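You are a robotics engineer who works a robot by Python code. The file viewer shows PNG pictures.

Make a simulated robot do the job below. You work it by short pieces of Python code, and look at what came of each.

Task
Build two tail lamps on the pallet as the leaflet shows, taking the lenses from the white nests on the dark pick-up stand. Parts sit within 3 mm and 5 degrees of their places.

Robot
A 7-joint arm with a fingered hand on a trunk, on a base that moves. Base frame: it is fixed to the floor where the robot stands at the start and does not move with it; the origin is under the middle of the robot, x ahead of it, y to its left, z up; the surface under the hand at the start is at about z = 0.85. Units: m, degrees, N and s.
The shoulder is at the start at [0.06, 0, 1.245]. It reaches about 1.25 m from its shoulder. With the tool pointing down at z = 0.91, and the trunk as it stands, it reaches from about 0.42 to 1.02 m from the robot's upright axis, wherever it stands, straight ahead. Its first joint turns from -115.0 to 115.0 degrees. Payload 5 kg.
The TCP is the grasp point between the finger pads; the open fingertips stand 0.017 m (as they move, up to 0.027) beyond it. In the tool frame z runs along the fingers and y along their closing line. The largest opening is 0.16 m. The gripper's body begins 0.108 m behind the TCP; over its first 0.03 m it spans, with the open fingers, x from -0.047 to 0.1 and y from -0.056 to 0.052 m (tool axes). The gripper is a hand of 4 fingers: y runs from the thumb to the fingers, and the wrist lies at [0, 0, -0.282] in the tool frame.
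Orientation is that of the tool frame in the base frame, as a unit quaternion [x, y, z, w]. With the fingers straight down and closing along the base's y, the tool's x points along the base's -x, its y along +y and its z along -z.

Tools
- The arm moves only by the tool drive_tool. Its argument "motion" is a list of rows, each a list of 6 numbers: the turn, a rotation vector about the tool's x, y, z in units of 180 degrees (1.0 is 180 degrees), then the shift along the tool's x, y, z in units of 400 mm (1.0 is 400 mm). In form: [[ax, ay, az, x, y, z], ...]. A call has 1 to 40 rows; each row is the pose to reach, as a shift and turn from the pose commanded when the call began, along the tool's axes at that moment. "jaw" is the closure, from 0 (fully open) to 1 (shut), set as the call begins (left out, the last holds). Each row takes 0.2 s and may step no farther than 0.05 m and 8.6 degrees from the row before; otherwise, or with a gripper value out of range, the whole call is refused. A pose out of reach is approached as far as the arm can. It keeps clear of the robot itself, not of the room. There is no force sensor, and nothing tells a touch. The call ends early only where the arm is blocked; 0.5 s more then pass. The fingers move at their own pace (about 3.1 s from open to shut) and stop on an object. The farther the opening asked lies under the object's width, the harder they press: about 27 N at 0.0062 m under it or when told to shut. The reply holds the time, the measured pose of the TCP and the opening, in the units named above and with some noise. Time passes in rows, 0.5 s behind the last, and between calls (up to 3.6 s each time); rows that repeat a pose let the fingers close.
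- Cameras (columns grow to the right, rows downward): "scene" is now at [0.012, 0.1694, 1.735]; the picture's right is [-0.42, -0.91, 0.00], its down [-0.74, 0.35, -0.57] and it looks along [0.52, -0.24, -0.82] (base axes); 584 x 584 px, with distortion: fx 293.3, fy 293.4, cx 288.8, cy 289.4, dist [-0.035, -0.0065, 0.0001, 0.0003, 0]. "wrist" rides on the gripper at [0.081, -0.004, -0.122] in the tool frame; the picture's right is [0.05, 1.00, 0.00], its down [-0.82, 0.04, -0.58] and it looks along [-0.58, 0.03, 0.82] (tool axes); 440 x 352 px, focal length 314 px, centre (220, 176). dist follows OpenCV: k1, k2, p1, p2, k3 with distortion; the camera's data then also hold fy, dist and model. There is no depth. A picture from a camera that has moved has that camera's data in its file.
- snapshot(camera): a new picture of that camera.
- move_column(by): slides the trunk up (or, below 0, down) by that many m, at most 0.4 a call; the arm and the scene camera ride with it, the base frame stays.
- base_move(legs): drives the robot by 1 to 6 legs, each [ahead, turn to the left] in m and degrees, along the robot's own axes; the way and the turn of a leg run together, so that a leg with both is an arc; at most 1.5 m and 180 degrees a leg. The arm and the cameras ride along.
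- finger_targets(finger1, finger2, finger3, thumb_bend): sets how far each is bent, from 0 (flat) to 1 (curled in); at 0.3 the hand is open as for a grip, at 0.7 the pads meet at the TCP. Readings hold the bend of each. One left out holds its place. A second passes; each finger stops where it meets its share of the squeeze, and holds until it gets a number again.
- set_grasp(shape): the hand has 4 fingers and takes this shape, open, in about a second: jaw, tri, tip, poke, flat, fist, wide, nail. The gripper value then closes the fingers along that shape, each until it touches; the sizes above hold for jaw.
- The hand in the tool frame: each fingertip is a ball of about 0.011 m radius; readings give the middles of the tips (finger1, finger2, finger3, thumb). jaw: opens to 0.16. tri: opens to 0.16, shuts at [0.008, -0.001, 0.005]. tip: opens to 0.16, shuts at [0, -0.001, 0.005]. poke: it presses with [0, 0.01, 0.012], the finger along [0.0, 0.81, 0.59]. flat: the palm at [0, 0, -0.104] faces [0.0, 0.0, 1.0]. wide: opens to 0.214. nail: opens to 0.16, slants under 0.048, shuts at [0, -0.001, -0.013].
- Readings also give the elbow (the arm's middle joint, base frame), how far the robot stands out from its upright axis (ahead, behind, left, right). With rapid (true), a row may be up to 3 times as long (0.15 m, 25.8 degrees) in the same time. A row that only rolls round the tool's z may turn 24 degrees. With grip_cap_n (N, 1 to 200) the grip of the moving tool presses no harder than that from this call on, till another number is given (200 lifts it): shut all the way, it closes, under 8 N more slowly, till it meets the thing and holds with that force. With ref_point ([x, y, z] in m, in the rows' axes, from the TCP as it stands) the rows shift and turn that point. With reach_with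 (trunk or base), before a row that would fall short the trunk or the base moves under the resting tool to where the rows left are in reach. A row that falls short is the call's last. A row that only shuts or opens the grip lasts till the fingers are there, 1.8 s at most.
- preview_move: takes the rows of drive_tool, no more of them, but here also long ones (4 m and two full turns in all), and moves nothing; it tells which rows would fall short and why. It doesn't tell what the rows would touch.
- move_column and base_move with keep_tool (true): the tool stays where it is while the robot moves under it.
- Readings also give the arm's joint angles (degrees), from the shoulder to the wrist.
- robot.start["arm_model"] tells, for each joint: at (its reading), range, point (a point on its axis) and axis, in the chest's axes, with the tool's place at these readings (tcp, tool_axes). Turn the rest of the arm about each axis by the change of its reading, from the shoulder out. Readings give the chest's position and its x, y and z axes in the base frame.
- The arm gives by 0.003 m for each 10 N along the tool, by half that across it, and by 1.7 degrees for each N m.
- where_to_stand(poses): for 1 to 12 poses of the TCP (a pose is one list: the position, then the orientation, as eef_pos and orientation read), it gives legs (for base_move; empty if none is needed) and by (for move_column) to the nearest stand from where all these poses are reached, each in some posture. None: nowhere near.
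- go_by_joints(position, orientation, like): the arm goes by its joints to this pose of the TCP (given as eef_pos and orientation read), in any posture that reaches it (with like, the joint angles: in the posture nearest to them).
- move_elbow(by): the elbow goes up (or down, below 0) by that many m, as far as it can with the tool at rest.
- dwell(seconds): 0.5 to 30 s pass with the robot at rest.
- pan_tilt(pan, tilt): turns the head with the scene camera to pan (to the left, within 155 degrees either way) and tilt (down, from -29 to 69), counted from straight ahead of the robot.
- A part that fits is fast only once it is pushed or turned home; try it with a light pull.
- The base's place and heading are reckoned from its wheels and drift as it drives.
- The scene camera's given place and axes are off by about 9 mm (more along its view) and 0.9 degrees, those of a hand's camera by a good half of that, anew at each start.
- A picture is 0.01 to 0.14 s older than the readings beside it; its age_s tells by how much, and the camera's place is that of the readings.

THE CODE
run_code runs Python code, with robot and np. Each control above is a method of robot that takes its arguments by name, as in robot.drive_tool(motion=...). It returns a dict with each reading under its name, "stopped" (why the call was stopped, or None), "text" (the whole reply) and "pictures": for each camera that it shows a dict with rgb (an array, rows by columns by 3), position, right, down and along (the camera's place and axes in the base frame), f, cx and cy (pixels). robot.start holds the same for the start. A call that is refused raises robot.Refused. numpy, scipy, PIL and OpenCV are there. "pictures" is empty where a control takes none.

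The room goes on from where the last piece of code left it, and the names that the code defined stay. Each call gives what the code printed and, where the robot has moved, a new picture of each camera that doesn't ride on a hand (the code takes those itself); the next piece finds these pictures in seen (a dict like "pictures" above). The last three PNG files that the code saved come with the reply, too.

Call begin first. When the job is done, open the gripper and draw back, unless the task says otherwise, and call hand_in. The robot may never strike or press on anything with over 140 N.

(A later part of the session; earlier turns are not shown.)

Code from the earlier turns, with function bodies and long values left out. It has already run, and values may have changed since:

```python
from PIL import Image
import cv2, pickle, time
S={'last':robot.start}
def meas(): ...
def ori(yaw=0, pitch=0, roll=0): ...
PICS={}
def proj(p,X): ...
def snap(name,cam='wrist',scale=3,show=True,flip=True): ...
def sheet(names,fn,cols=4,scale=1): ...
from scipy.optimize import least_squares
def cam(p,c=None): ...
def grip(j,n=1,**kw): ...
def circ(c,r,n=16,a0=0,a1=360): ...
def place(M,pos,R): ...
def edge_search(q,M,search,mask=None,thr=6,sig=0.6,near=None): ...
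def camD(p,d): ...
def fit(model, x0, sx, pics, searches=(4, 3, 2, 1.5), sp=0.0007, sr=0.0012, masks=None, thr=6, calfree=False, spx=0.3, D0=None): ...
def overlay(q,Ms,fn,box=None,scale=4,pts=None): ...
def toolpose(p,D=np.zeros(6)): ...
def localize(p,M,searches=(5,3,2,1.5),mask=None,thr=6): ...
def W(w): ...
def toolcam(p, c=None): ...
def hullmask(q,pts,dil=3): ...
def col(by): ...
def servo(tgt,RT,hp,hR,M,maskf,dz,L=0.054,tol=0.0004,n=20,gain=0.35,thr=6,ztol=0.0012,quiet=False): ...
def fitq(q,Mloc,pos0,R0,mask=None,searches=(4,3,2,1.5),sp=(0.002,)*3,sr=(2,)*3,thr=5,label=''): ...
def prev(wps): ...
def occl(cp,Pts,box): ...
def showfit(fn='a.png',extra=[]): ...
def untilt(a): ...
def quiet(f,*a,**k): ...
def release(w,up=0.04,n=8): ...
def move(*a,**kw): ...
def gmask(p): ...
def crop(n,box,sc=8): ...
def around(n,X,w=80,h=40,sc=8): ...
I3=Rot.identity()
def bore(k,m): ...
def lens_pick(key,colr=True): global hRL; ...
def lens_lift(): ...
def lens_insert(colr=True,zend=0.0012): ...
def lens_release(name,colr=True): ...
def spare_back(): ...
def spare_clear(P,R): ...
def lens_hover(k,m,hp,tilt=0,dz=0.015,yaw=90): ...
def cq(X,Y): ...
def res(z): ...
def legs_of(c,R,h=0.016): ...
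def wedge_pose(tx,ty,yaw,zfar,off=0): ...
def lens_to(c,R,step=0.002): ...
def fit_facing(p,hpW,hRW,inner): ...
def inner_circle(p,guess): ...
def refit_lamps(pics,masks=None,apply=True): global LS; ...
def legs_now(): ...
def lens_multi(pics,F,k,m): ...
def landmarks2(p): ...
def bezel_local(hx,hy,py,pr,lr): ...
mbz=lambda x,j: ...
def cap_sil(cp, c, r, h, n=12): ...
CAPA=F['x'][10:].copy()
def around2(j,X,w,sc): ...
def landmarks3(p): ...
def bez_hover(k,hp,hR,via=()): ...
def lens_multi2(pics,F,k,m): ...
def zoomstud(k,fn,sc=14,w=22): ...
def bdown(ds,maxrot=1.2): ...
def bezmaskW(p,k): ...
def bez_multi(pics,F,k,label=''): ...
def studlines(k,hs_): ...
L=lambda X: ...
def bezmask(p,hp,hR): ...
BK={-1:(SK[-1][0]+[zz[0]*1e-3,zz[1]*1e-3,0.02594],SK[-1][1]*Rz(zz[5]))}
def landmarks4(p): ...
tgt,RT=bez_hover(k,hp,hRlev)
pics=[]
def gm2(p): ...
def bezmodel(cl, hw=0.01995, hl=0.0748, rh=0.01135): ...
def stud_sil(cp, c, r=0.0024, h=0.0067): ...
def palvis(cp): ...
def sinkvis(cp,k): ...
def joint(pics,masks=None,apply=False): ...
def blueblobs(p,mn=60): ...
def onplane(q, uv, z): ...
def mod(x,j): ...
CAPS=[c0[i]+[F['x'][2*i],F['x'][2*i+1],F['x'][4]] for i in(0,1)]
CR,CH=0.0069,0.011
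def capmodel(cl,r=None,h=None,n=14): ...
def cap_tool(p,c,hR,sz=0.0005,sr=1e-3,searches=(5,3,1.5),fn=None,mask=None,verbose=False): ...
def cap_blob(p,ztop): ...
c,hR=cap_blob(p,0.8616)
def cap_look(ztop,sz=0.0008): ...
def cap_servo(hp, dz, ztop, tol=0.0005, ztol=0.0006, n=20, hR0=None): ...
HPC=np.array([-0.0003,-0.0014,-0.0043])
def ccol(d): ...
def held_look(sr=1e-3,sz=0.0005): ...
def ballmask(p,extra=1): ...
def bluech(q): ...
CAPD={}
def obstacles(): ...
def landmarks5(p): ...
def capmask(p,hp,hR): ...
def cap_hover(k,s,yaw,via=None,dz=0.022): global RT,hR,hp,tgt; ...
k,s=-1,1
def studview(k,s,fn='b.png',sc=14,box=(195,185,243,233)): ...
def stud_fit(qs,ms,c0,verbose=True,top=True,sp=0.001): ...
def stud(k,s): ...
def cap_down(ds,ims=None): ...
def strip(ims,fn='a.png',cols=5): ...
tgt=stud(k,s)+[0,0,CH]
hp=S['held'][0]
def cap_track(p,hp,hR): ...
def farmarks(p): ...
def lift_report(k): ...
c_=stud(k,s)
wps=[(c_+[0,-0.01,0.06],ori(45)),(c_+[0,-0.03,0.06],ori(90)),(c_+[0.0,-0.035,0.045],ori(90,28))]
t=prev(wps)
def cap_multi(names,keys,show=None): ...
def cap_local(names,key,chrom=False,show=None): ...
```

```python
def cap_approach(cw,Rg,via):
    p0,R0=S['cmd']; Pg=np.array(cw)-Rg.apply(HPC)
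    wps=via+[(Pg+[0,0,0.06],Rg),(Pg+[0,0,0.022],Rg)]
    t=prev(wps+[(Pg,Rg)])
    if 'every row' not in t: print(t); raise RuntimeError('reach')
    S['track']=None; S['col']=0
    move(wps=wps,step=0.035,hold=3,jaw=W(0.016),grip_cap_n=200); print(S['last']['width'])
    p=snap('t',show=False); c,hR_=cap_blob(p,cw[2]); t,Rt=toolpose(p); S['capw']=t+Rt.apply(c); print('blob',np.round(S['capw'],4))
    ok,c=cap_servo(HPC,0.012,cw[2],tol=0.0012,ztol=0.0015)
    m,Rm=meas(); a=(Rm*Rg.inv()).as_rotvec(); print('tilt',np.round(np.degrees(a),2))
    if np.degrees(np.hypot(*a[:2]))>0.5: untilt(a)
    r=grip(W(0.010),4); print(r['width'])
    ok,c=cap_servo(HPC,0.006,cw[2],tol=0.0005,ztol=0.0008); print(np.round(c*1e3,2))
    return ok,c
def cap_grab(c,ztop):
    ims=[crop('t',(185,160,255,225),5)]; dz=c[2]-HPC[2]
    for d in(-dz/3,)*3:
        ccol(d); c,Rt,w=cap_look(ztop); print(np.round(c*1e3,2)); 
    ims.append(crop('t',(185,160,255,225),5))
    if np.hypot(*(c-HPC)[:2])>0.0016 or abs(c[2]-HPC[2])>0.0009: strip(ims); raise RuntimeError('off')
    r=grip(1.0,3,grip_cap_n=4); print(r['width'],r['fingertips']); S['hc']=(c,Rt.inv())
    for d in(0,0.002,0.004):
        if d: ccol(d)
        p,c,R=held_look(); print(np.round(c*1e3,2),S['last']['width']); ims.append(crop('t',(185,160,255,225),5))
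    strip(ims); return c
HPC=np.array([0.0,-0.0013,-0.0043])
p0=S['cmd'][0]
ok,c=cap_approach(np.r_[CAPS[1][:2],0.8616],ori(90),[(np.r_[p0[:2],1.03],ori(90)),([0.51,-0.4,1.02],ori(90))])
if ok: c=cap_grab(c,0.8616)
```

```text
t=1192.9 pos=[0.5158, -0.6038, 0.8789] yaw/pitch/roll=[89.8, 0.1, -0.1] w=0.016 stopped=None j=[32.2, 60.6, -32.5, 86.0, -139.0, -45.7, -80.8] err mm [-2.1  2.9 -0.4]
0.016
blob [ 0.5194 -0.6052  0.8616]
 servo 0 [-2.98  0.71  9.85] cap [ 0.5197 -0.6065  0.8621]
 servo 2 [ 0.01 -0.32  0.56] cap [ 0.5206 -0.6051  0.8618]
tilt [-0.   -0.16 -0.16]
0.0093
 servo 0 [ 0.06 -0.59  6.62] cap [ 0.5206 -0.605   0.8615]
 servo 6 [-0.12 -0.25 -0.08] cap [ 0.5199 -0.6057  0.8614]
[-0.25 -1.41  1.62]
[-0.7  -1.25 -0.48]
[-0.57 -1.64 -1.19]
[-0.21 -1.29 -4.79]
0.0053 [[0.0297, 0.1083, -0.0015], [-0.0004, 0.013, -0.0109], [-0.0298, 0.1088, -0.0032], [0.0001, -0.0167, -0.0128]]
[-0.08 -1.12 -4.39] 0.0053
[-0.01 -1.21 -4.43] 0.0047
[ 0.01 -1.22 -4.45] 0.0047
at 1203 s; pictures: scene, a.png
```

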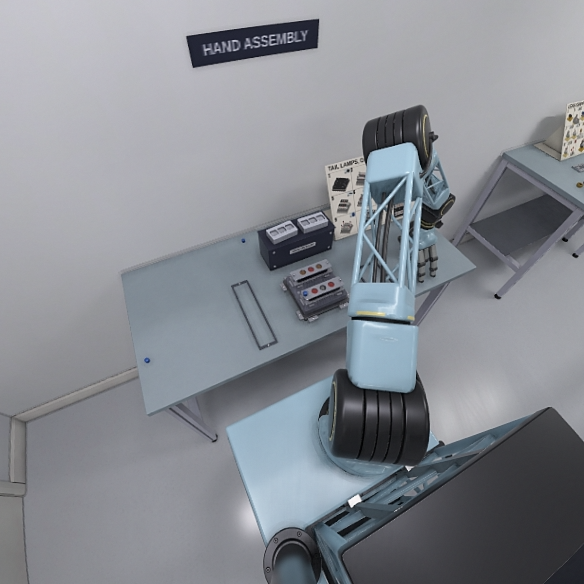

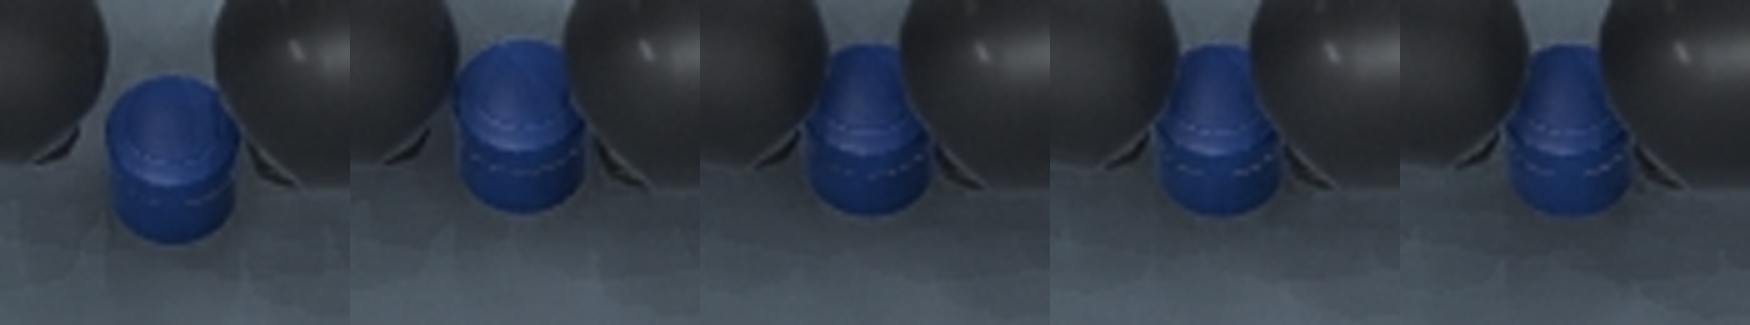

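```python
def cap_lift(zh=-0.0037):
    r=grip(1.0,2,grip_cap_n=6)
    move(S['cmd'][0]+[0,0,0.03],step=0.008,verbose=False)
    if abs(S['col'])>1e-4: col(-S['col'])
    S['col']=0; move(S['cmd'][0]+[0,0,0.08],step=0.025,hold=1)
    p,c,R=held_look(); cp=toolcam(p)['position']; c=cp+(c-cp)*(zh-cp[2])/(c[2]-cp[2])
    c,R=cap_tool(p,c,S['hc'][1],sz=1e-6,fn=1,searches=(3,1.5)); S['hc']=(c,S['hc'][1]); print('in hand',np.round(c*1e3,2),S['last']['width'])
cap_lift(); yaw0=90; k,s=-1,-1
e,a=cap_hover(k,s,90); c,R=cap_tool(S['p'],hp,hR,sz=1e-6,searches=(3,1.5),verbose=True); hp=c
showfit(); studview(k,s,sc=18)
q=camD(S['p'],S['F']['D'][0]); m=gmask(S['p'])|capmask(S['p'],hp,hR)
po=fitq(q,bezmodel(None,0.01988,0.07476,0.0113),*BK[k],mask=m,sp=(.001,.001,1e-6),sr=(1e-3,1e-3,.5),searches=(2,1.5))
```

```text
t=1206.8 pos=[0.52, -0.6045, 0.9727] yaw/pitch/roll=[90.0, 0.1, -0.1] w=0.0048 stopped=None j=[29.7, 54.0, -36.5, 86.4, -142.4, -52.2, -78.4] err mm [0.9 0.3 1.6]
in hand [-0.53 -1.1  -3.7 ] 0.0048
clear [53.5 49.1]
t=1210.9 pos=[0.4964, -0.257, 0.9853] yaw/pitch/roll=[90.0, 0.1, 0.2] w=0.005 stopped=None j=[-0.4, 33.2, -36.5, 126.9, -141.5, -31.4, -65.6] err mm [-0.1  0.8 -0.3]
 servo 0 [-1.24  0.08 40.97] [-0.03  0.12 -0.08] end 1.24 0.15 286
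 servo 1 [-0.35 -0.44 32.73] [-0.05  0.17 -0.09] end 0.56 0.12 281
 servo 0 [-0.35 -0.44 32.74] [-0.05  0.17 -0.09] end 0.57 0.12 279
 servo 2 [-0.45  0.11 23.14] [-0.05  0.14 -0.06] end 0.47 0.16 287
 dpos [-0.01 -0.07  0.  ] drot [-0. -0.  0.] rms 0.073 18 / 38
 dpos [-0.02 -0.02 -0.  ] drot [-0.    0.    0.04] rms 0.13 105 / 168
at 1213 s; pictures: scene, a.png, b.png
```

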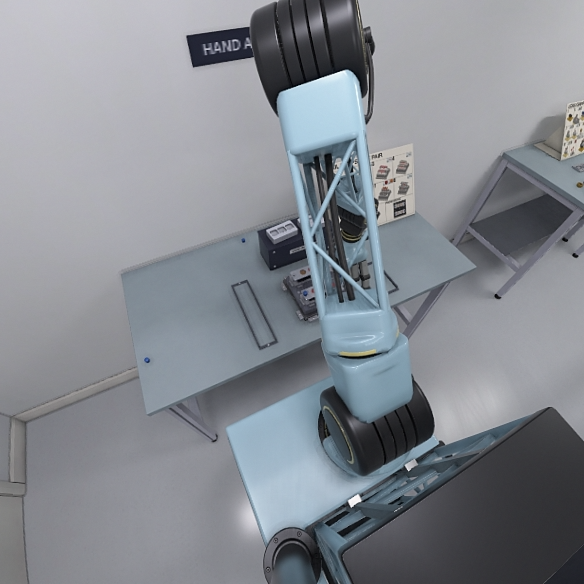

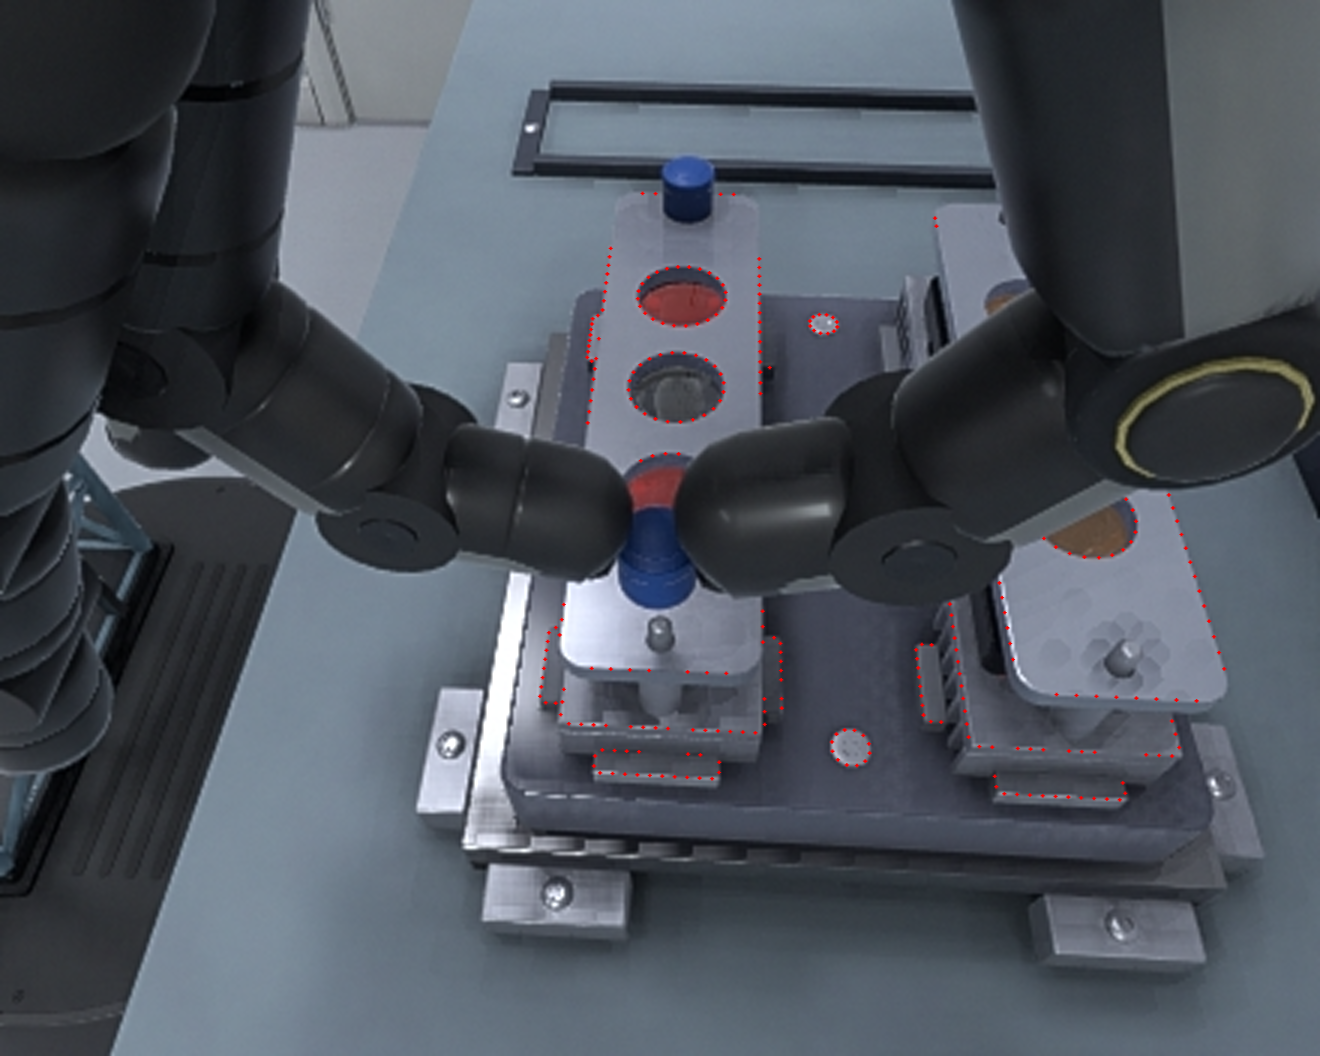

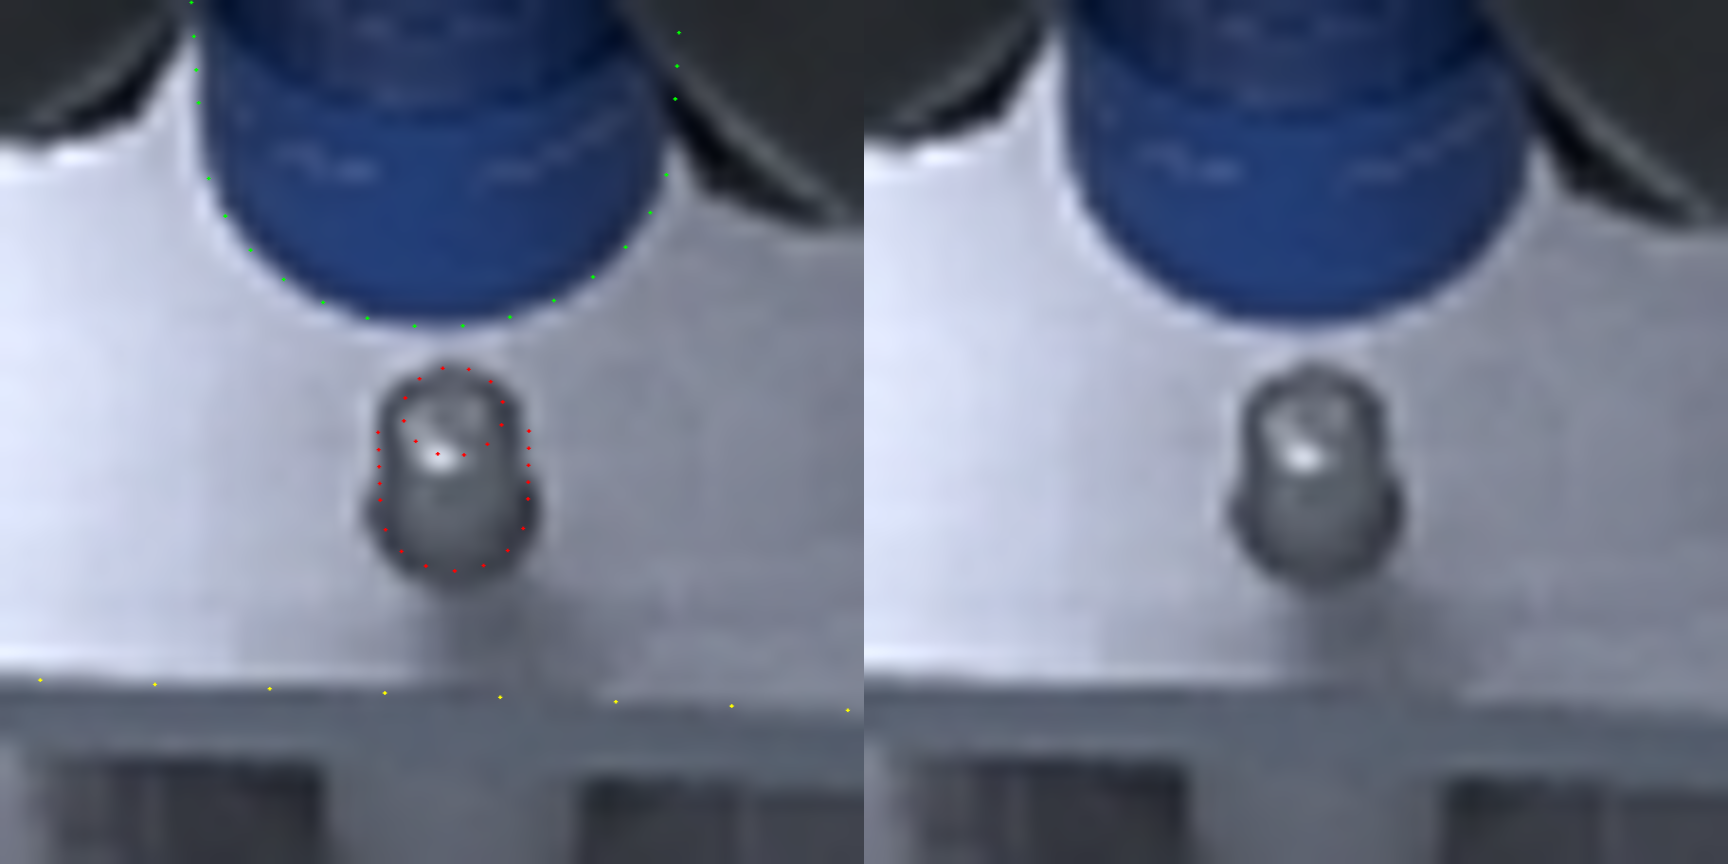

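```python
def cap_insert():
    global hp
    S['track']=None; S['col']=0
    ok,e,a=servo(tgt,RT,hp,hR,landmarks5,capmask,0.0095,L=0.0,tol=0.0003,quiet=True,gain=0.3,n=25)
    if not ok: raise RuntimeError('not centred')
    S['held']=cap_track(S['p'],hp,hR); h0=S['held'][0]; S['track']=cap_track; print('held',np.round(h0*1e3,2))
    ims=[crop('t',(190,160,250,230),5)]; z0=e[2]
    for d in [-0.0015]*2+[-0.001]*8:
        e=cap_down([d],ims); lag=e[2]-(z0+S['col'])
        if lag>0.0011 or np.linalg.norm(S['held'][0]-h0)>0.0009: print('stalled, lag',round(lag*1e3,2)); break
    strip(ims,cols=6); return e
e=cap_insert()
```

```text
servo 0 [-0.39  0.13 23.15] [-0.05  0.14 -0.07] end 0.41 0.16 290
 servo 10 [0.08 0.22 9.19] [-0.09  0.13 -0.09] end 0.24 0.16 293
held [-0.48 -1.51 -3.7 ]
 col -1.5 [0.22 0.09 8.15] [-0.1   0.16 -0.06] 0.17 296 0.005 None
      held [-0.45 -1.41 -3.7 ] tool e [-0.01  0.19  8.15] col -1.5
 col -1.5 [ 0.46 -0.04  6.52] [-0.1   0.12 -0.07] 0.16 292 0.005 None
      held [-0.41 -1.32 -3.7 ] tool e [0.31 0.09 6.52] col -3.0
 col -1.0 [ 0.42 -0.03  5.43] [-0.12  0.13 -0.09] 0.17 296 0.005 None
      held [-0.4  -1.32 -3.7 ] tool e [0.28 0.12 5.43] col -4.0
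 col -1.0 [ 0.21 -0.9   4.  ] [-0.08  0.2  -0.03] 0.18 305 0.005 None
      held [-0.49 -1.18 -3.7 ] tool e [ 0.2  -0.86  4.  ] col -5.0
 col -1.0 [-0.49 -0.48  3.03] [-0.07  0.21 -0.05] 0.17 301 0.005 None
      held [-0.33 -1.23 -3.7 ] tool e [-0.55 -0.27  3.03] col -6.0
 col -1.0 [-0.55 -0.45  1.82] [-0.06  0.24 -0.06] 0.19 301 0.005 None
      held [-0.44 -1.07 -3.7 ] tool e [-0.45 -0.35  1.82] col -7.0
 col -1.0 [-0.15 -0.56  0.45] [-0.1   0.23 -0.05] 0.18 304 0.005 None
      held [-0.48 -1.12 -3.7 ] tool e [-0.1  -0.5   0.44] col -8.0
 col -1.0 [-0.24 -0.48  0.6 ] [-0.11  0.23 -0.05] 0.18 301 0.005 None
      held [-0.52 -1.17 -3.7 ] tool e [-0.23 -0.46  0.6 ] col -9.0
 col -1.0 [-0.22 -0.14  0.08] [-0.13  0.22 -0.1 ] 0.17 293 0.0048 None
      held [-0.48 -0.99 -3.7 ] tool e [-0.03 -0.08  0.08] col -10.0
 col -1.0 [-0.21 -0.07 -0.15] [-0.09  0.25 -0.11] 0.2 297 0.0052 None
      held [-0.62 -0.9  -3.7 ] tool e [ 0.06 -0.15 -0.15] col -11.0
stalled, lag 1.66
Traceback (most recent call last):
  File "code221", line 12, in <module>
    e=cap_insert()
  File "code221", line 11, in cap_insert
    strip(ims,cols=6); return e
    ~~~~~^^^^^^^^^^^^
  File "code209", line 15, in strip
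    Image.fromarray(np.vstack([np.hstack(ims[i:i+cols]) for i in range(0,len(ims),cols)])).save(fn)
                               ~~~~~~~~~^^^^^^^^^^^^^^^
ValueError: all the input array dimensions except for the concatenation axis must match exactly, but along dimension 0, the array at index 0 has size 350 and the array at index 1 has size 420
at 1224 s; pictures: scene
```

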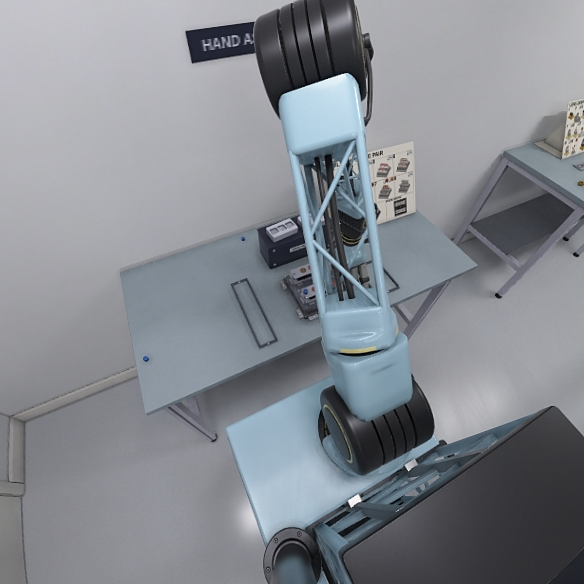

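```python
def cap_insert():
    global hp
    S['track']=None; S['col']=0
    ok,e,a=servo(tgt,RT,hp,hR,landmarks5,capmask,0.0095,L=0.0,tol=0.0003,quiet=True,gain=0.3,n=25)
    if not ok: raise RuntimeError('not centred')
    S['held']=cap_track(S['p'],hp,hR); h0=S['held'][0]; S['track']=cap_track; print('held',np.round(h0*1e3,2))
    ims=[crop('t',(190,160,250,230),6)]; z0=e[2]
    for d in [-0.0015]*2+[-0.001]*8:
        e=cap_down([d],ims); lag=e[2]-(z0+S['col'])
        if lag>0.0011 or np.linalg.norm(S['held'][0]-h0)>0.0009: print('stalled, lag',round(lag*1e3,2)); break
    strip(ims[-10:],cols=5); return e
ims=[]; e=cap_down([0.0025],ims); lift_report(k); snap('u0',show=False)
for i in range(3):
    e=cap_down([0.0009],ims); lift_report(k)
snap('u1',show=False)
def anaglyph(n0,n1,fn,box=(110,60,400,300),sc=5):
    a_=PICS[n0]['rgb'][::-1,::-1]; b_=PICS[n1]['rgb'][::-1,::-1]
    im=np.dstack([a_.mean(2),b_.mean(2),b_.mean(2)]).astype(np.uint8)[box[1]:box[3],box[0]:box[2]]
    Image.fromarray(cv2.resize(im,None,fx=sc,fy=sc,interpolation=cv2.INTER_CUBIC)).save(fn)
anaglyph('u0','u1','b.png'); strip(ims)
```

```text
col 2.5 [-0.23 -0.15  0.09] [-0.09  0.29 -0.08] 0.18 291 0.0048 None
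      held [-0.49 -0.81 -3.7 ] tool e [ 0.13 -0.1   0.08] col -8.5
      >> cap e [-0.69 -0.72  0.29] bezel end moved [-0.53 -0.51  0.07]
 col 0.9 [-0.12 -0.68  0.69] [ 0.1   0.28 -0.04] 0.2 294 0.0047 None
      held [-0.39 -0.83 -3.7 ] tool e [ 0.22 -0.53  0.69] col -7.6
      >> cap e [-0.55 -0.88  1.09] bezel end moved [-0.45 -0.53  0.79]
 col 0.9 [-0.04 -0.86  0.96] [ 0.1   0.18 -0.03] 0.2 295 0.0047 None
      held [-0.36 -0.8  -3.7 ] tool e [ 0.34 -0.68  0.96] col -6.7
      >> cap e [-0.35 -0.88  1.46] bezel end moved [-0.23 -0.54  1.05]
 col 0.9 [ 0.03 -0.66  1.32] [ 0.46 -0.03  0.09] 0.22 296 0.0046 None
      held [-0.29 -0.81 -3.7 ] tool e [ 0.39 -0.4   1.32] col -5.8
      >> cap e [-0.4  -0.62  3.18] bezel end moved [-0.26 -0.34  2.84]
at 1226 s; pictures: scene, b.png, a.png
```

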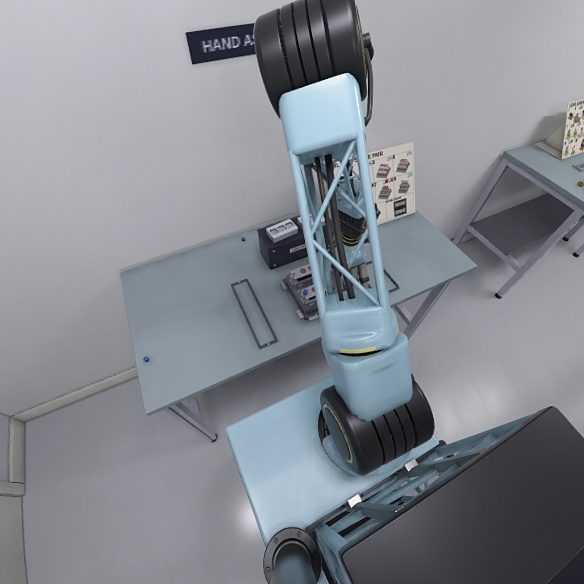

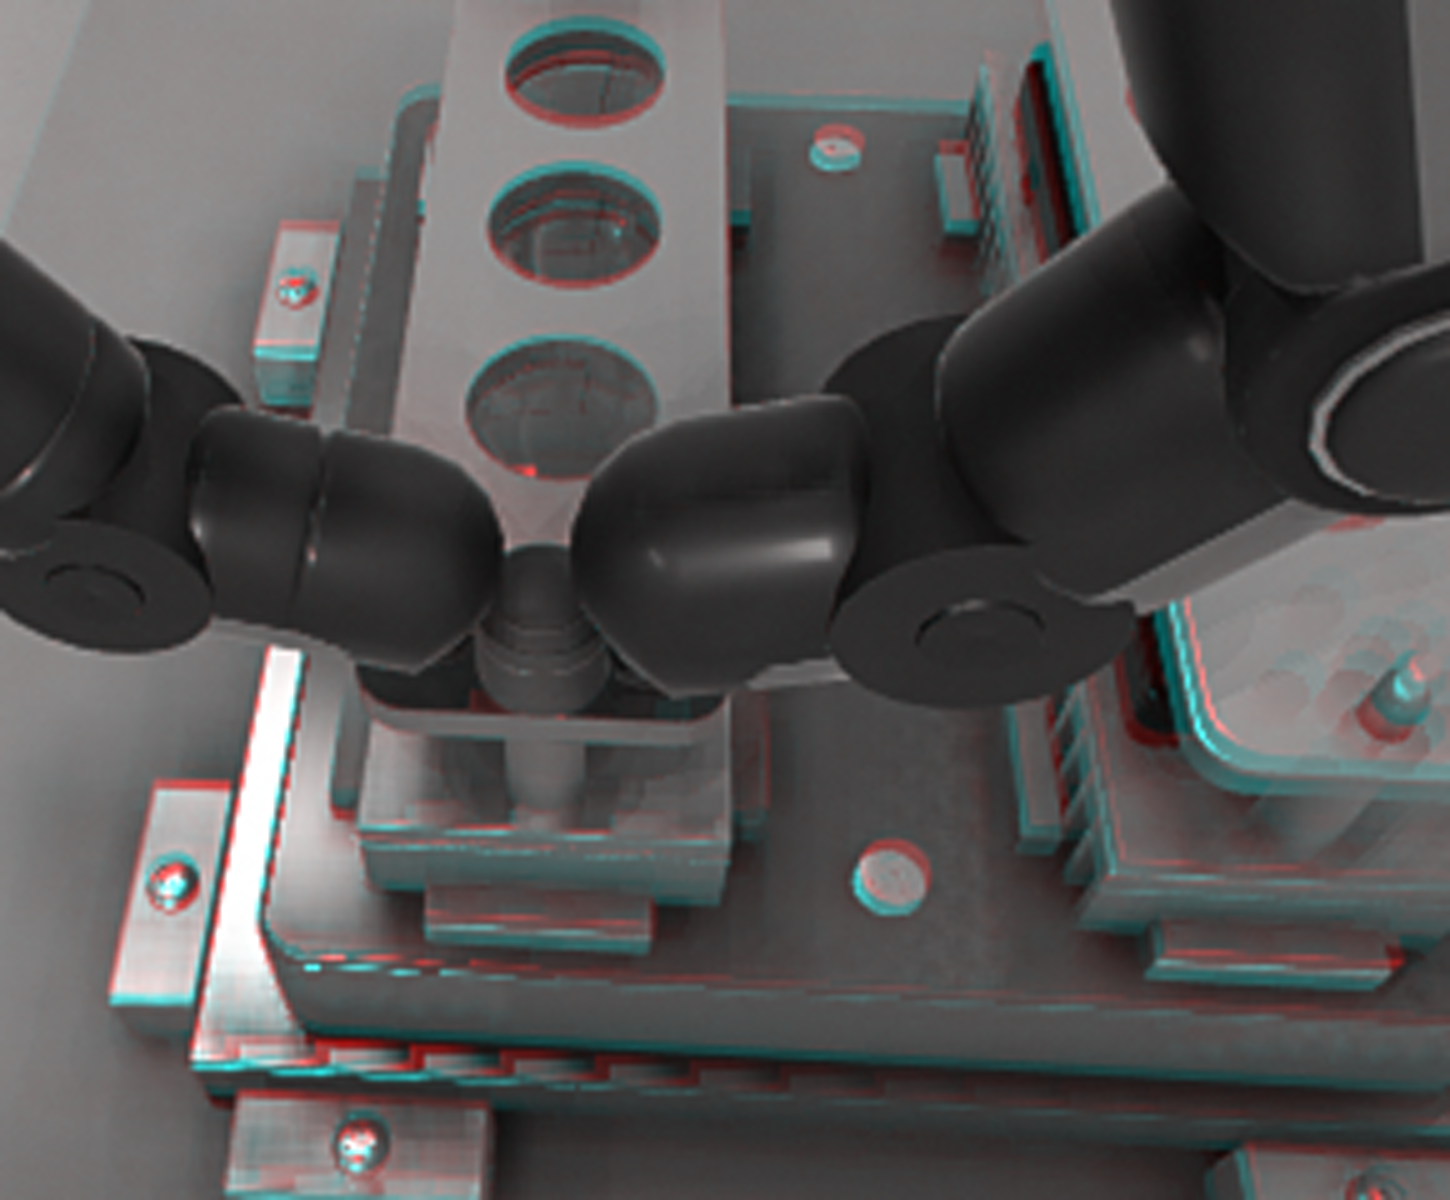

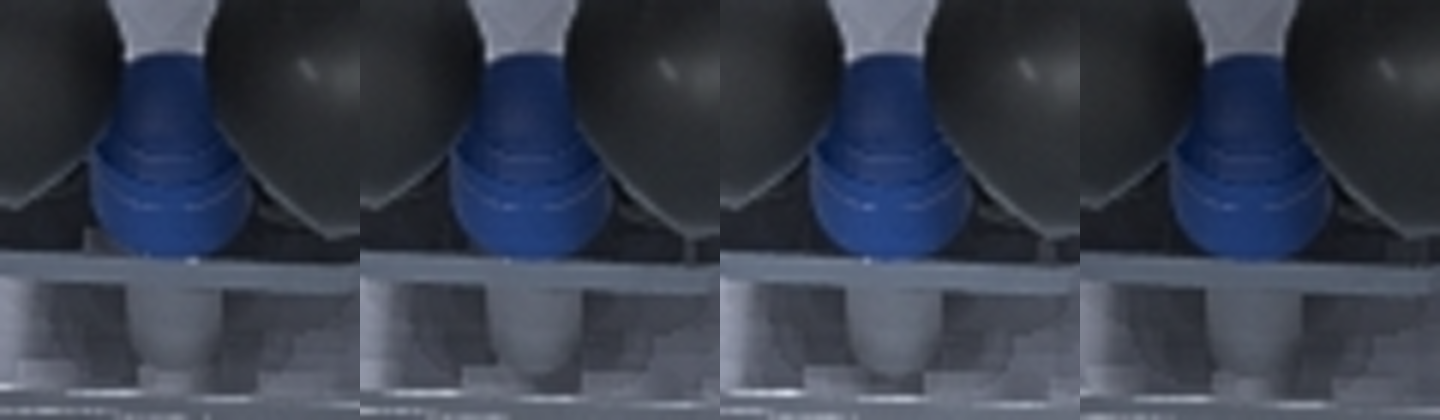

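```python
ims=[]; e=cap_down([-0.001,-0.001,-0.001],ims); lift_report(k)
r=grip(1.0,2,grip_cap_n=12)
e=cap_down([-0.002,-0.002,-0.002],ims); lift_report(k)
e=cap_down([0.0055],ims); lift_report(k); strip(ims,cols=4)
CAPD[k,s]=True
release(0.018,0.03,n=4); snap('b')
```

```text
col -1.0 [ 0.1  -1.01  1.39] [ 0.2   0.18 -0.  ] 0.21 289 0.0046 None
      held [-0.32 -0.79 -3.7 ] tool e [ 0.48 -0.79  1.39] col -6.8
 col -1.0 [-0.07 -0.6   0.69] [0.08 0.18 0.01] 0.2 287 0.0046 None
      held [-0.3  -0.79 -3.7 ] tool e [ 0.31 -0.36  0.69] col -7.8
 col -1.0 [-0.06 -0.27  0.21] [-0.11  0.18 -0.04] 0.16 287 0.0049 None
      held [-0.45 -0.76 -3.7 ] tool e [ 0.35 -0.18  0.21] col -8.8
      >> cap e [-0.26 -0.8   0.23] bezel end moved [-0.21 -0.53 -0.06]
 col -2.0 [-0.06 -0.21  0.11] [-0.11  0.14 -0.05] 0.16 288 0.0048 None
      held [-0.46 -0.83 -3.7 ] tool e [ 0.29 -0.14  0.11] col -10.8
 col -2.0 [-0.05 -0.14 -0.14] [-0.09  0.13 -0.04] 0.16 291 0.0051 None
      held [-0.57 -0.77 -3.7 ] tool e [ 0.36 -0.17 -0.14] col -12.8
 col -2.0 [-0.18  0.22 -0.68] [-0.13  0.09 -0.04] 0.17 288 0.0064 None
      held [-0.93 -0.68 -3.7 ] tool e [ 0.32 -0.17 -0.68] col -14.8
      >> cap e [-0.33 -0.31 -0.7 ] bezel end moved [-0.16 -0.52 -0.21]
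 col 5.5 [-0.08 -0.1  -0.04] [-0.08  0.22 -0.05] 0.16 292 0.005 None
      held [-0.59 -0.91 -3.7 ] tool e [ 0.19 -0.14 -0.04] col -9.3
      >> cap e [-0.35 -0.64  0.02] bezel end moved [-0.26 -0.5  -0.05]
0.0176
t=1234.9 pos=[0.4984, -0.2578, 0.985] yaw/pitch/roll=[90.0, -0.1, 0.1] w=0.0176 stopped=None j=[-0.5, 33.3, -36.6, 126.7, -141.3, -31.5, -65.6] err mm [-0.6 -1.2  1.8]
at 1235 s; pictures: scene, a.png, b.png
```

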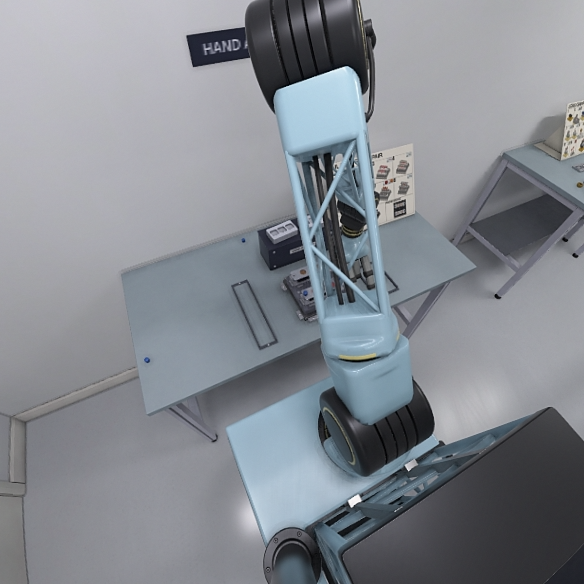

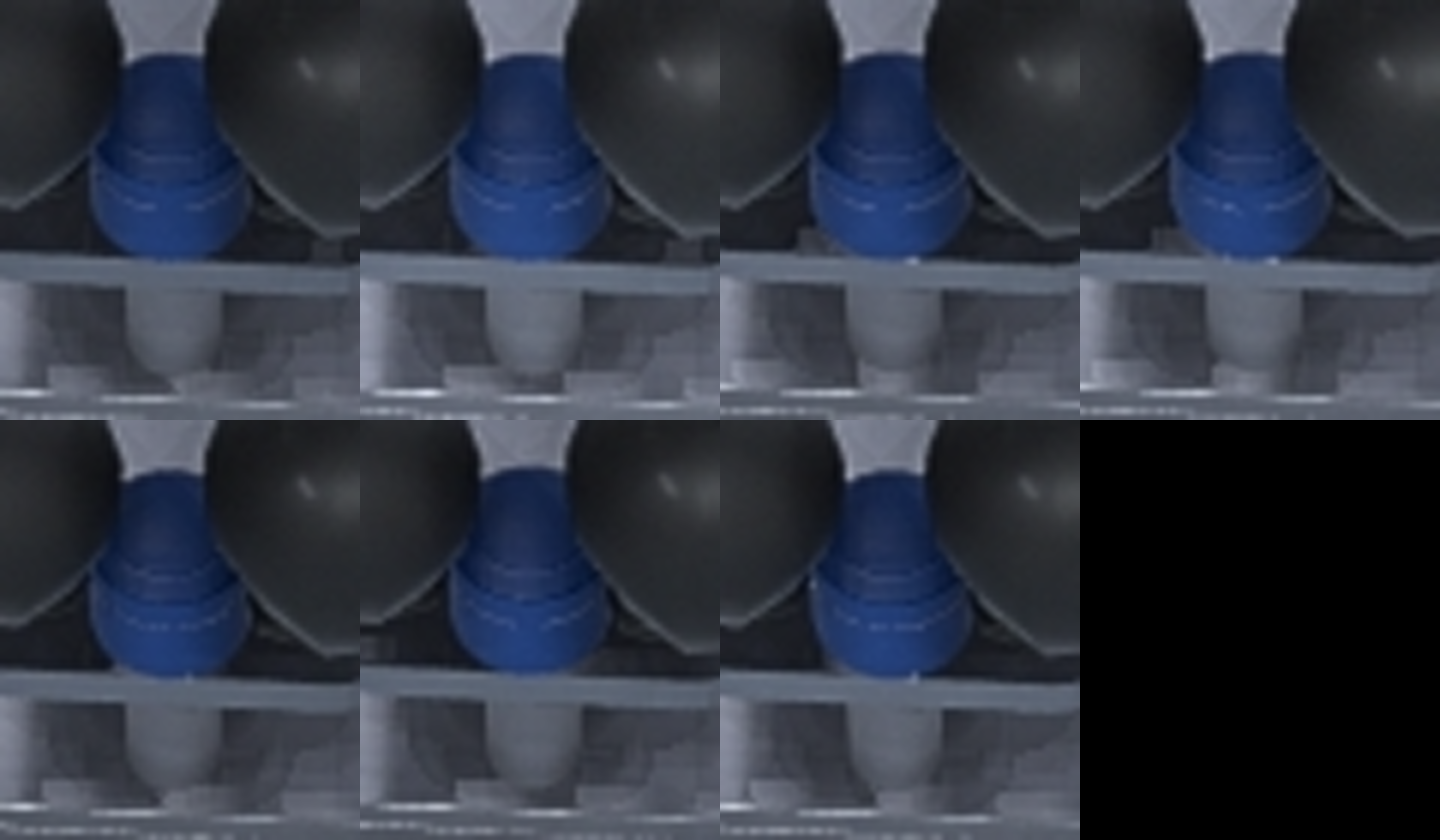

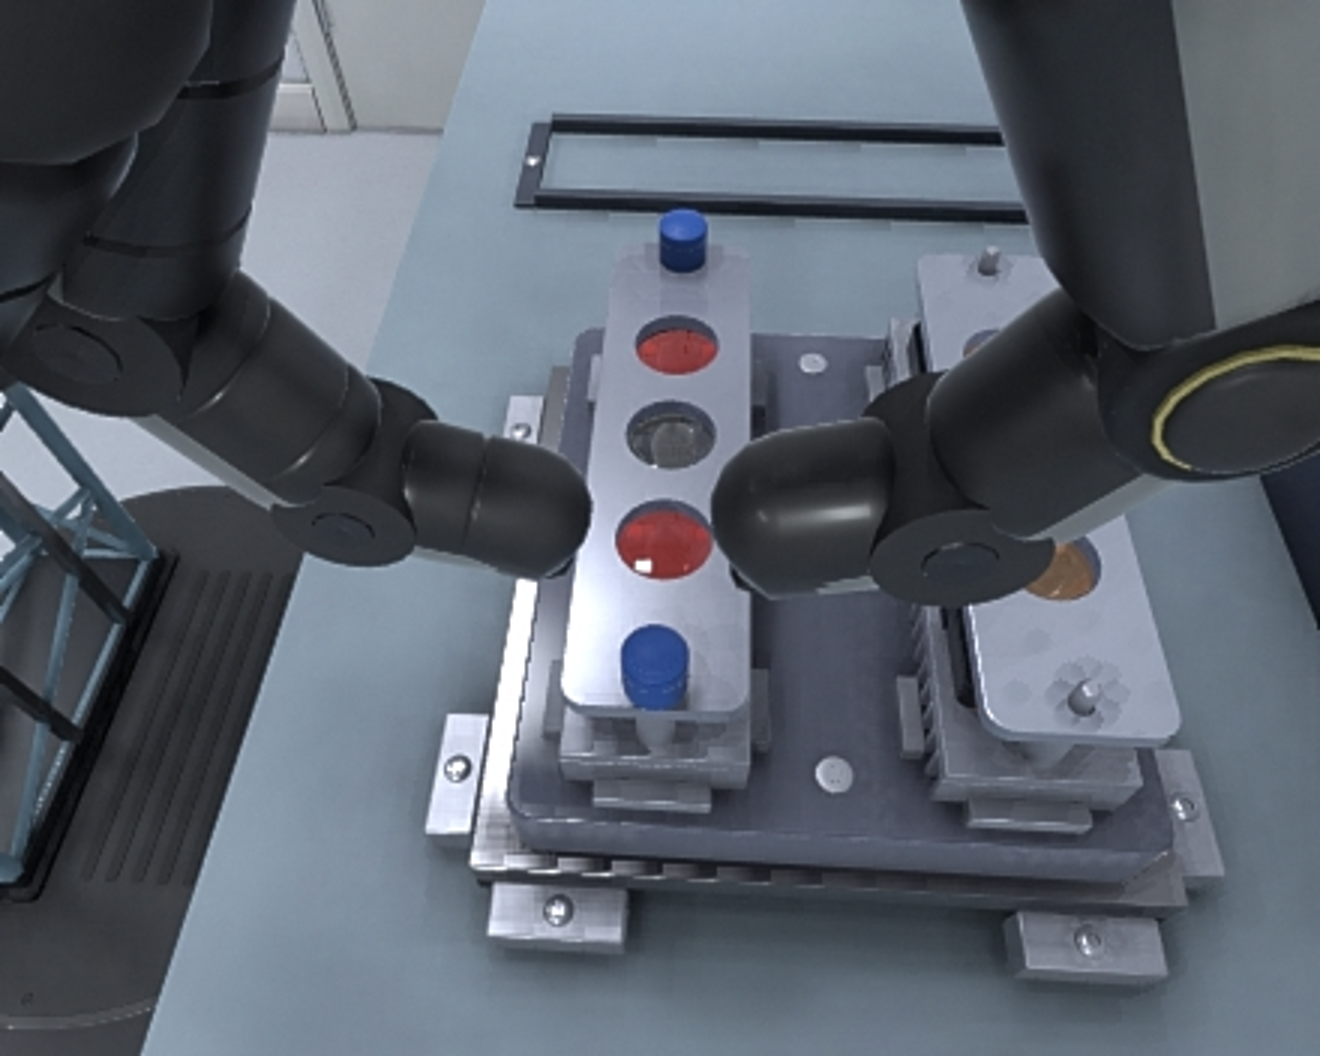

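```python
move([0.54,-0.25,1.02],ori(90),jaw=W(0.12),hold=4); snap('f0',show=False)
move([0.55,-0.17,1.02],ori(60),hold=2); snap('f1',show=False)
def capsmask(p):
    m=gmask(p)
    for kk in CAPD: m|=hullmask(cam(p),np.vstack([circ(stud(*kk)+[0,0,z],0.0075,12)[:,:3] for z in(0,0.012)]),3)
    return m
ps=[PICS[n] for n in('b','f0','f1')]; FJ2=joint(ps,[capsmask(p) for p in ps],apply=False)
ok,c=cap_approach(np.array(CAPA),ori(90),[([0.55,-0.1,1.04],ori(90)),([0.54,0.15,1.02],ori(90))])
if ok: c=cap_grab(c,0.8616)
```

```text
t=1236.5 pos=[0.5377, -0.2512, 1.0217] yaw/pitch/roll=[90.0, -0.0, 0.2] w=0.1023 stopped=None j=[-5.7, 32.6, -40.4, 121.8, -145.2, -37.7, -58.8] err mm [-2.3 -1.2  1.7]
t=1238.4 pos=[0.5507, -0.1725, 1.0189] yaw/pitch/roll=[60.0, -0.1, -0.1] w=0.118 stopped=None j=[-20.2, 34.2, -47.8, 124.8, -138.0, -38.4, -27.3] err mm [ 0.7 -2.5 -1.1]
1 sink [ 0.09  0.37 -0.06] bezel-sink [ 0.36 -0.8  26.28] rot [ 0.1  -0.68 -0.38] sinkyaw -0.32
-1 sink [ 0.32  0.08 -0.1 ] bezel-sink [-0.75 -0.07 25.96] rot [ 0.02 -0.92 -0.3 ] sinkyaw -0.33
size [-0.06 -0.01 -0.04] rms 0.123 1272
[[ 1.2  0.6 -0.8  0.1 -0.1 -0.3]
 [-0.1 -0.6 -0.8 -2.5 -0.  -0.3]
 [ 0.1 -0.4  0.  -0.6  1.7  1.7]]
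Traceback (most recent call last):
  File "code224", line 8, in <module>
    ok,c=cap_approach(np.array(CAPA),ori(90),[([0.55,-0.1,1.04],ori(90)),([0.54,0.15,1.02],ori(90))])
         ~~~~~~~~~~~~^^^^^^^^^^^^^^^^^^^^^^^^^^^^^^^^^^^^^^^^^^^^^^^^^^^^^^^^^^^^^^^^^^^^^^^^^^^^^^^^
  File "code219", line 2, in cap_approach
    p0,R0=S['cmd']; Pg=np.array(cw)-Rg.apply(HPC)
                       ~~~~~~~~~~~~^~~~~~~~~~~~~~
ValueError: operands could not be broadcast together with shapes (5,) (3,)
at 1238 s; pictures: scene
```

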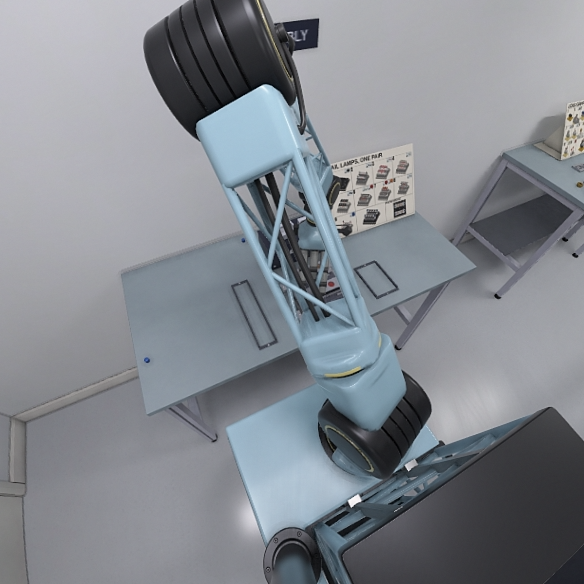

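```python
print(CAPA)
ps=pics[:0]+[PICS[n] for n in('b','f0','f1')]; FJ2=quiet(joint,ps,[capsmask(p) for p in ps],apply=True)
ok,c=cap_approach(np.array(CAPA[:3]),ori(90),[([0.55,-0.1,1.04],ori(90)),([0.54,0.15,1.02],ori(90))])
if ok: c=cap_grab(c,0.8616)
```

```text
[0.54137432 0.42347107 0.86156236 0.00692462 0.01084849]
t=1243.6 pos=[0.5371, 0.4251, 0.8797] yaw/pitch/roll=[89.8, -0.1, 0.2] w=0.0165 stopped=None j=[-64.8, 52.0, -30.5, 106.3, -135.0, -34.6, 5.5] err mm [-3.   1.6  0.4]
0.0165
blob [0.5411 0.4243 0.8616]
 servo 0 [-2.61  0.19 11.4 ] cap [0.5413 0.4236 0.8605]
 servo 1 [-0.2   0.92 -1.31] cap [0.5411 0.4221 0.8612]
tilt [ 0.08  0.24 -0.16]
0.009
 servo 0 [-0.35  1.34  3.87] cap [0.5412 0.4216 0.8621]
 servo 5 [0.11 0.08 0.08] cap [0.5412 0.4221 0.8615]
[ 0.08 -1.21  1.78]
[-0.29 -1.21  1.1 ]
[-0.99 -0.55 -1.74]
[ 0.37 -1.34 -6.1 ]
Traceback (most recent call last):
  File "code225", line 4, in <module>
    if ok: c=cap_grab(c,0.8616)
             ~~~~~~~~^^^^^^^^^^
  File "code219", line 20, in cap_grab
    if np.hypot(*(c-HPC)[:2])>0.0016 or abs(c[2]-HPC[2])>0.0009: strip(ims); raise RuntimeError('off')
                                                                             ^^^^^^^^^^^^^^^^^^^^^^^^^
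RuntimeError: off
at 1250 s; pictures: scene, a.png
```

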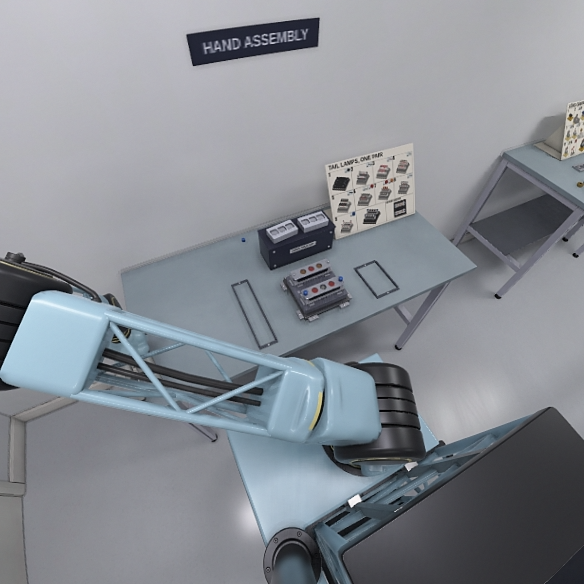

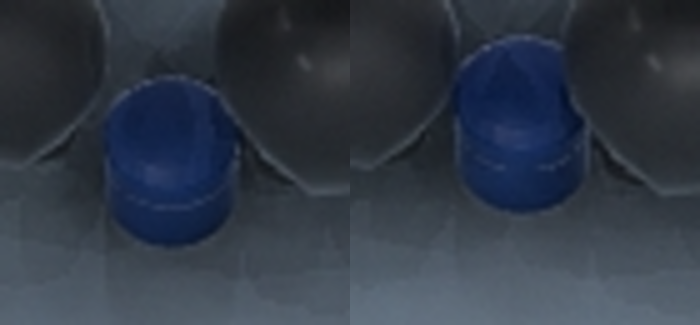

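```python
for i in range(2):
    p=snap('t',show=False); t,Rt=toolpose(p); c0=Rt.inv().apply(S['capw']-t)
    print(np.round(t,4),np.round(p['tool'][0],4),[np.round(cap_tool(p,c0,Rt.inv(),sz=sz,fn=1,searches=(4,2,1.5))[0]*1e3,2) for sz in(1e-6,0.003)])
Image.fromarray(S['capim']).save('a.png')
```

```text
[0.5399 0.4226 0.8572] [0.5409 0.4234 0.8561] [array([-0.47, -1.23, -4.44]), array([-1.51, -1.2 , -2.63])]
[0.5399 0.4226 0.8572] [0.5409 0.4234 0.8561] [array([-0.49, -1.25, -4.44]), array([-1.48, -1.23, -2.68])]
at 1250 s; pictures: a.png
```

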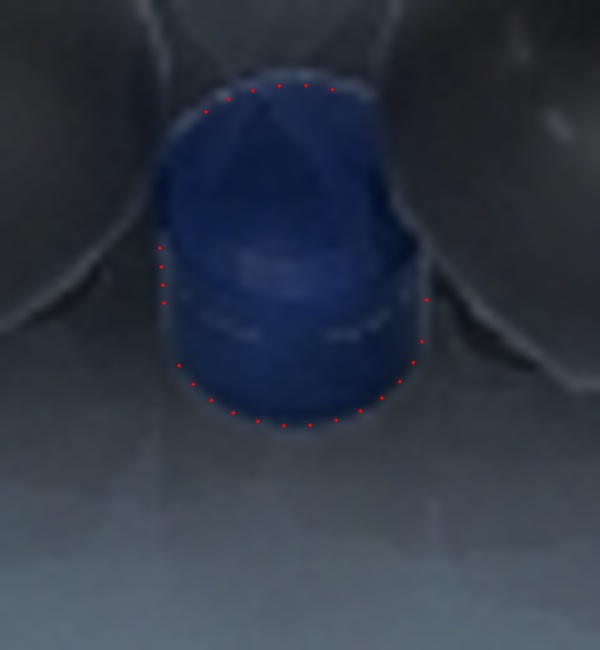

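```python
def cap_close(c,hR_):
    ims=[crop('t',(185,160,255,225),6)]
    r=grip(1.0,3,grip_cap_n=4); print(r['width'],r['fingertips']); S['hc']=(c,hR_)
    for d in(0,0.002,0.004):
        if d: ccol(d)
        p,c,R=held_look(sz=1e-6); print(np.round(c*1e3,2),S['last']['width']); ims.append(crop('t',(185,160,255,225),6))
    strip(ims); return c
c=cap_close(np.array([-0.0005,-0.0012,-0.0044]),Rt.inv())
```

```text
0.0057 [[0.0308, 0.1069, -0.0023], [0.0006, 0.0148, -0.0114], [-0.0305, 0.1067, -0.0016], [0.0006, -0.0164, -0.0134]]
[-0.09 -0.26 -4.4 ] 0.0057
[-0.08 -0.27 -4.4 ] 0.0057
[-0.04 -0.29 -4.4 ] 0.0057
at 1253 s; pictures: scene, a.png
```

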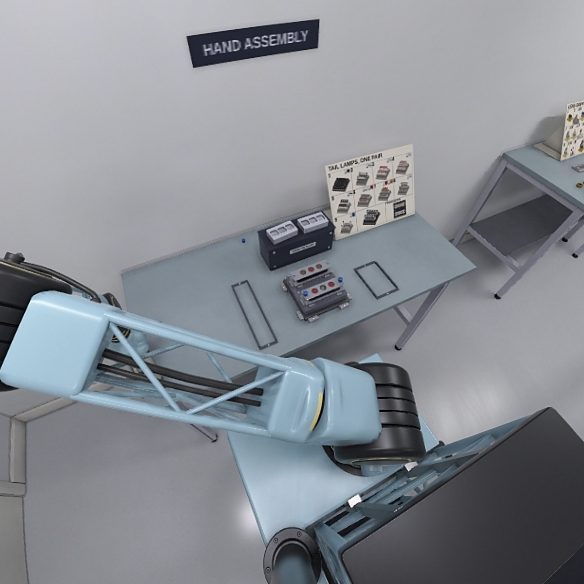

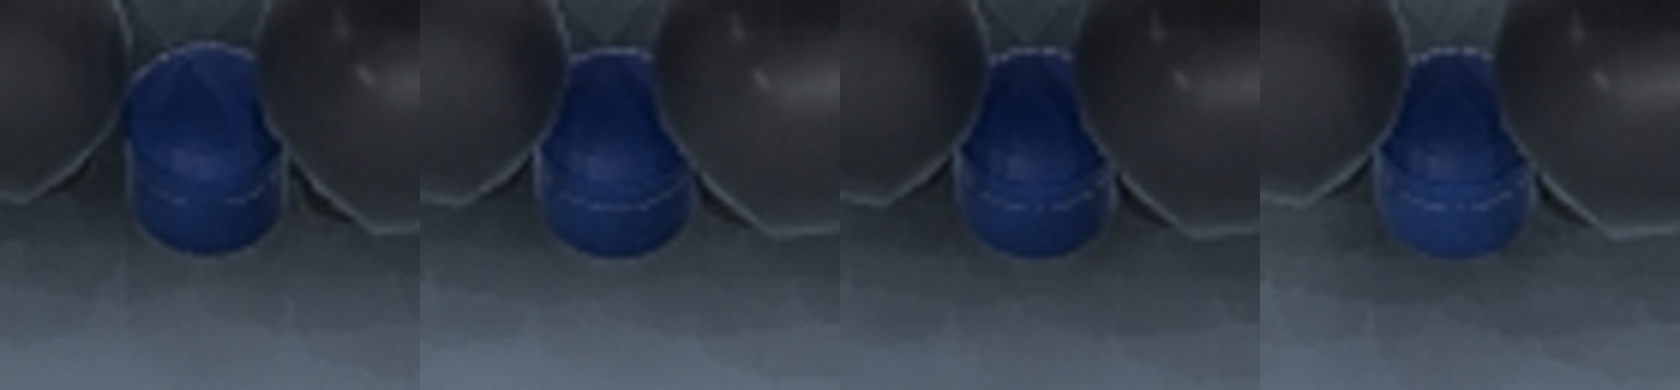

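```python
cap_lift(); yaw0=90; k,s=1,-1
for y in(125,130,135,140):
    P=stud(k,s)+[0,0,0.011-0.0044]; print(y,spare_clear(P,ori(y)))
print(S['last']['fingertips'])
```

```text
t=1256.0 pos=[0.5397, 0.423, 0.9734] yaw/pitch/roll=[89.8, 0.1, 0.1] w=0.0056 stopped=None j=[-69.4, 44.7, -37.2, 107.2, -140.2, -42.0, 9.3] err mm [-1.3 -0.9 -1.4]
in hand [-0.73 -0.44 -3.7 ] 0.0056
125 [57.7  6.2]
130 [59.  12.8]
135 [60.4 19.6]
140 [61.9 26.2]
[[0.0304, 0.0951, 0.0038], [0.0006, 0.0148, -0.0114], [-0.0293, 0.095, 0.0034], [-0.0007, -0.0165, -0.0137]]
at 1256 s; pictures: scene
```

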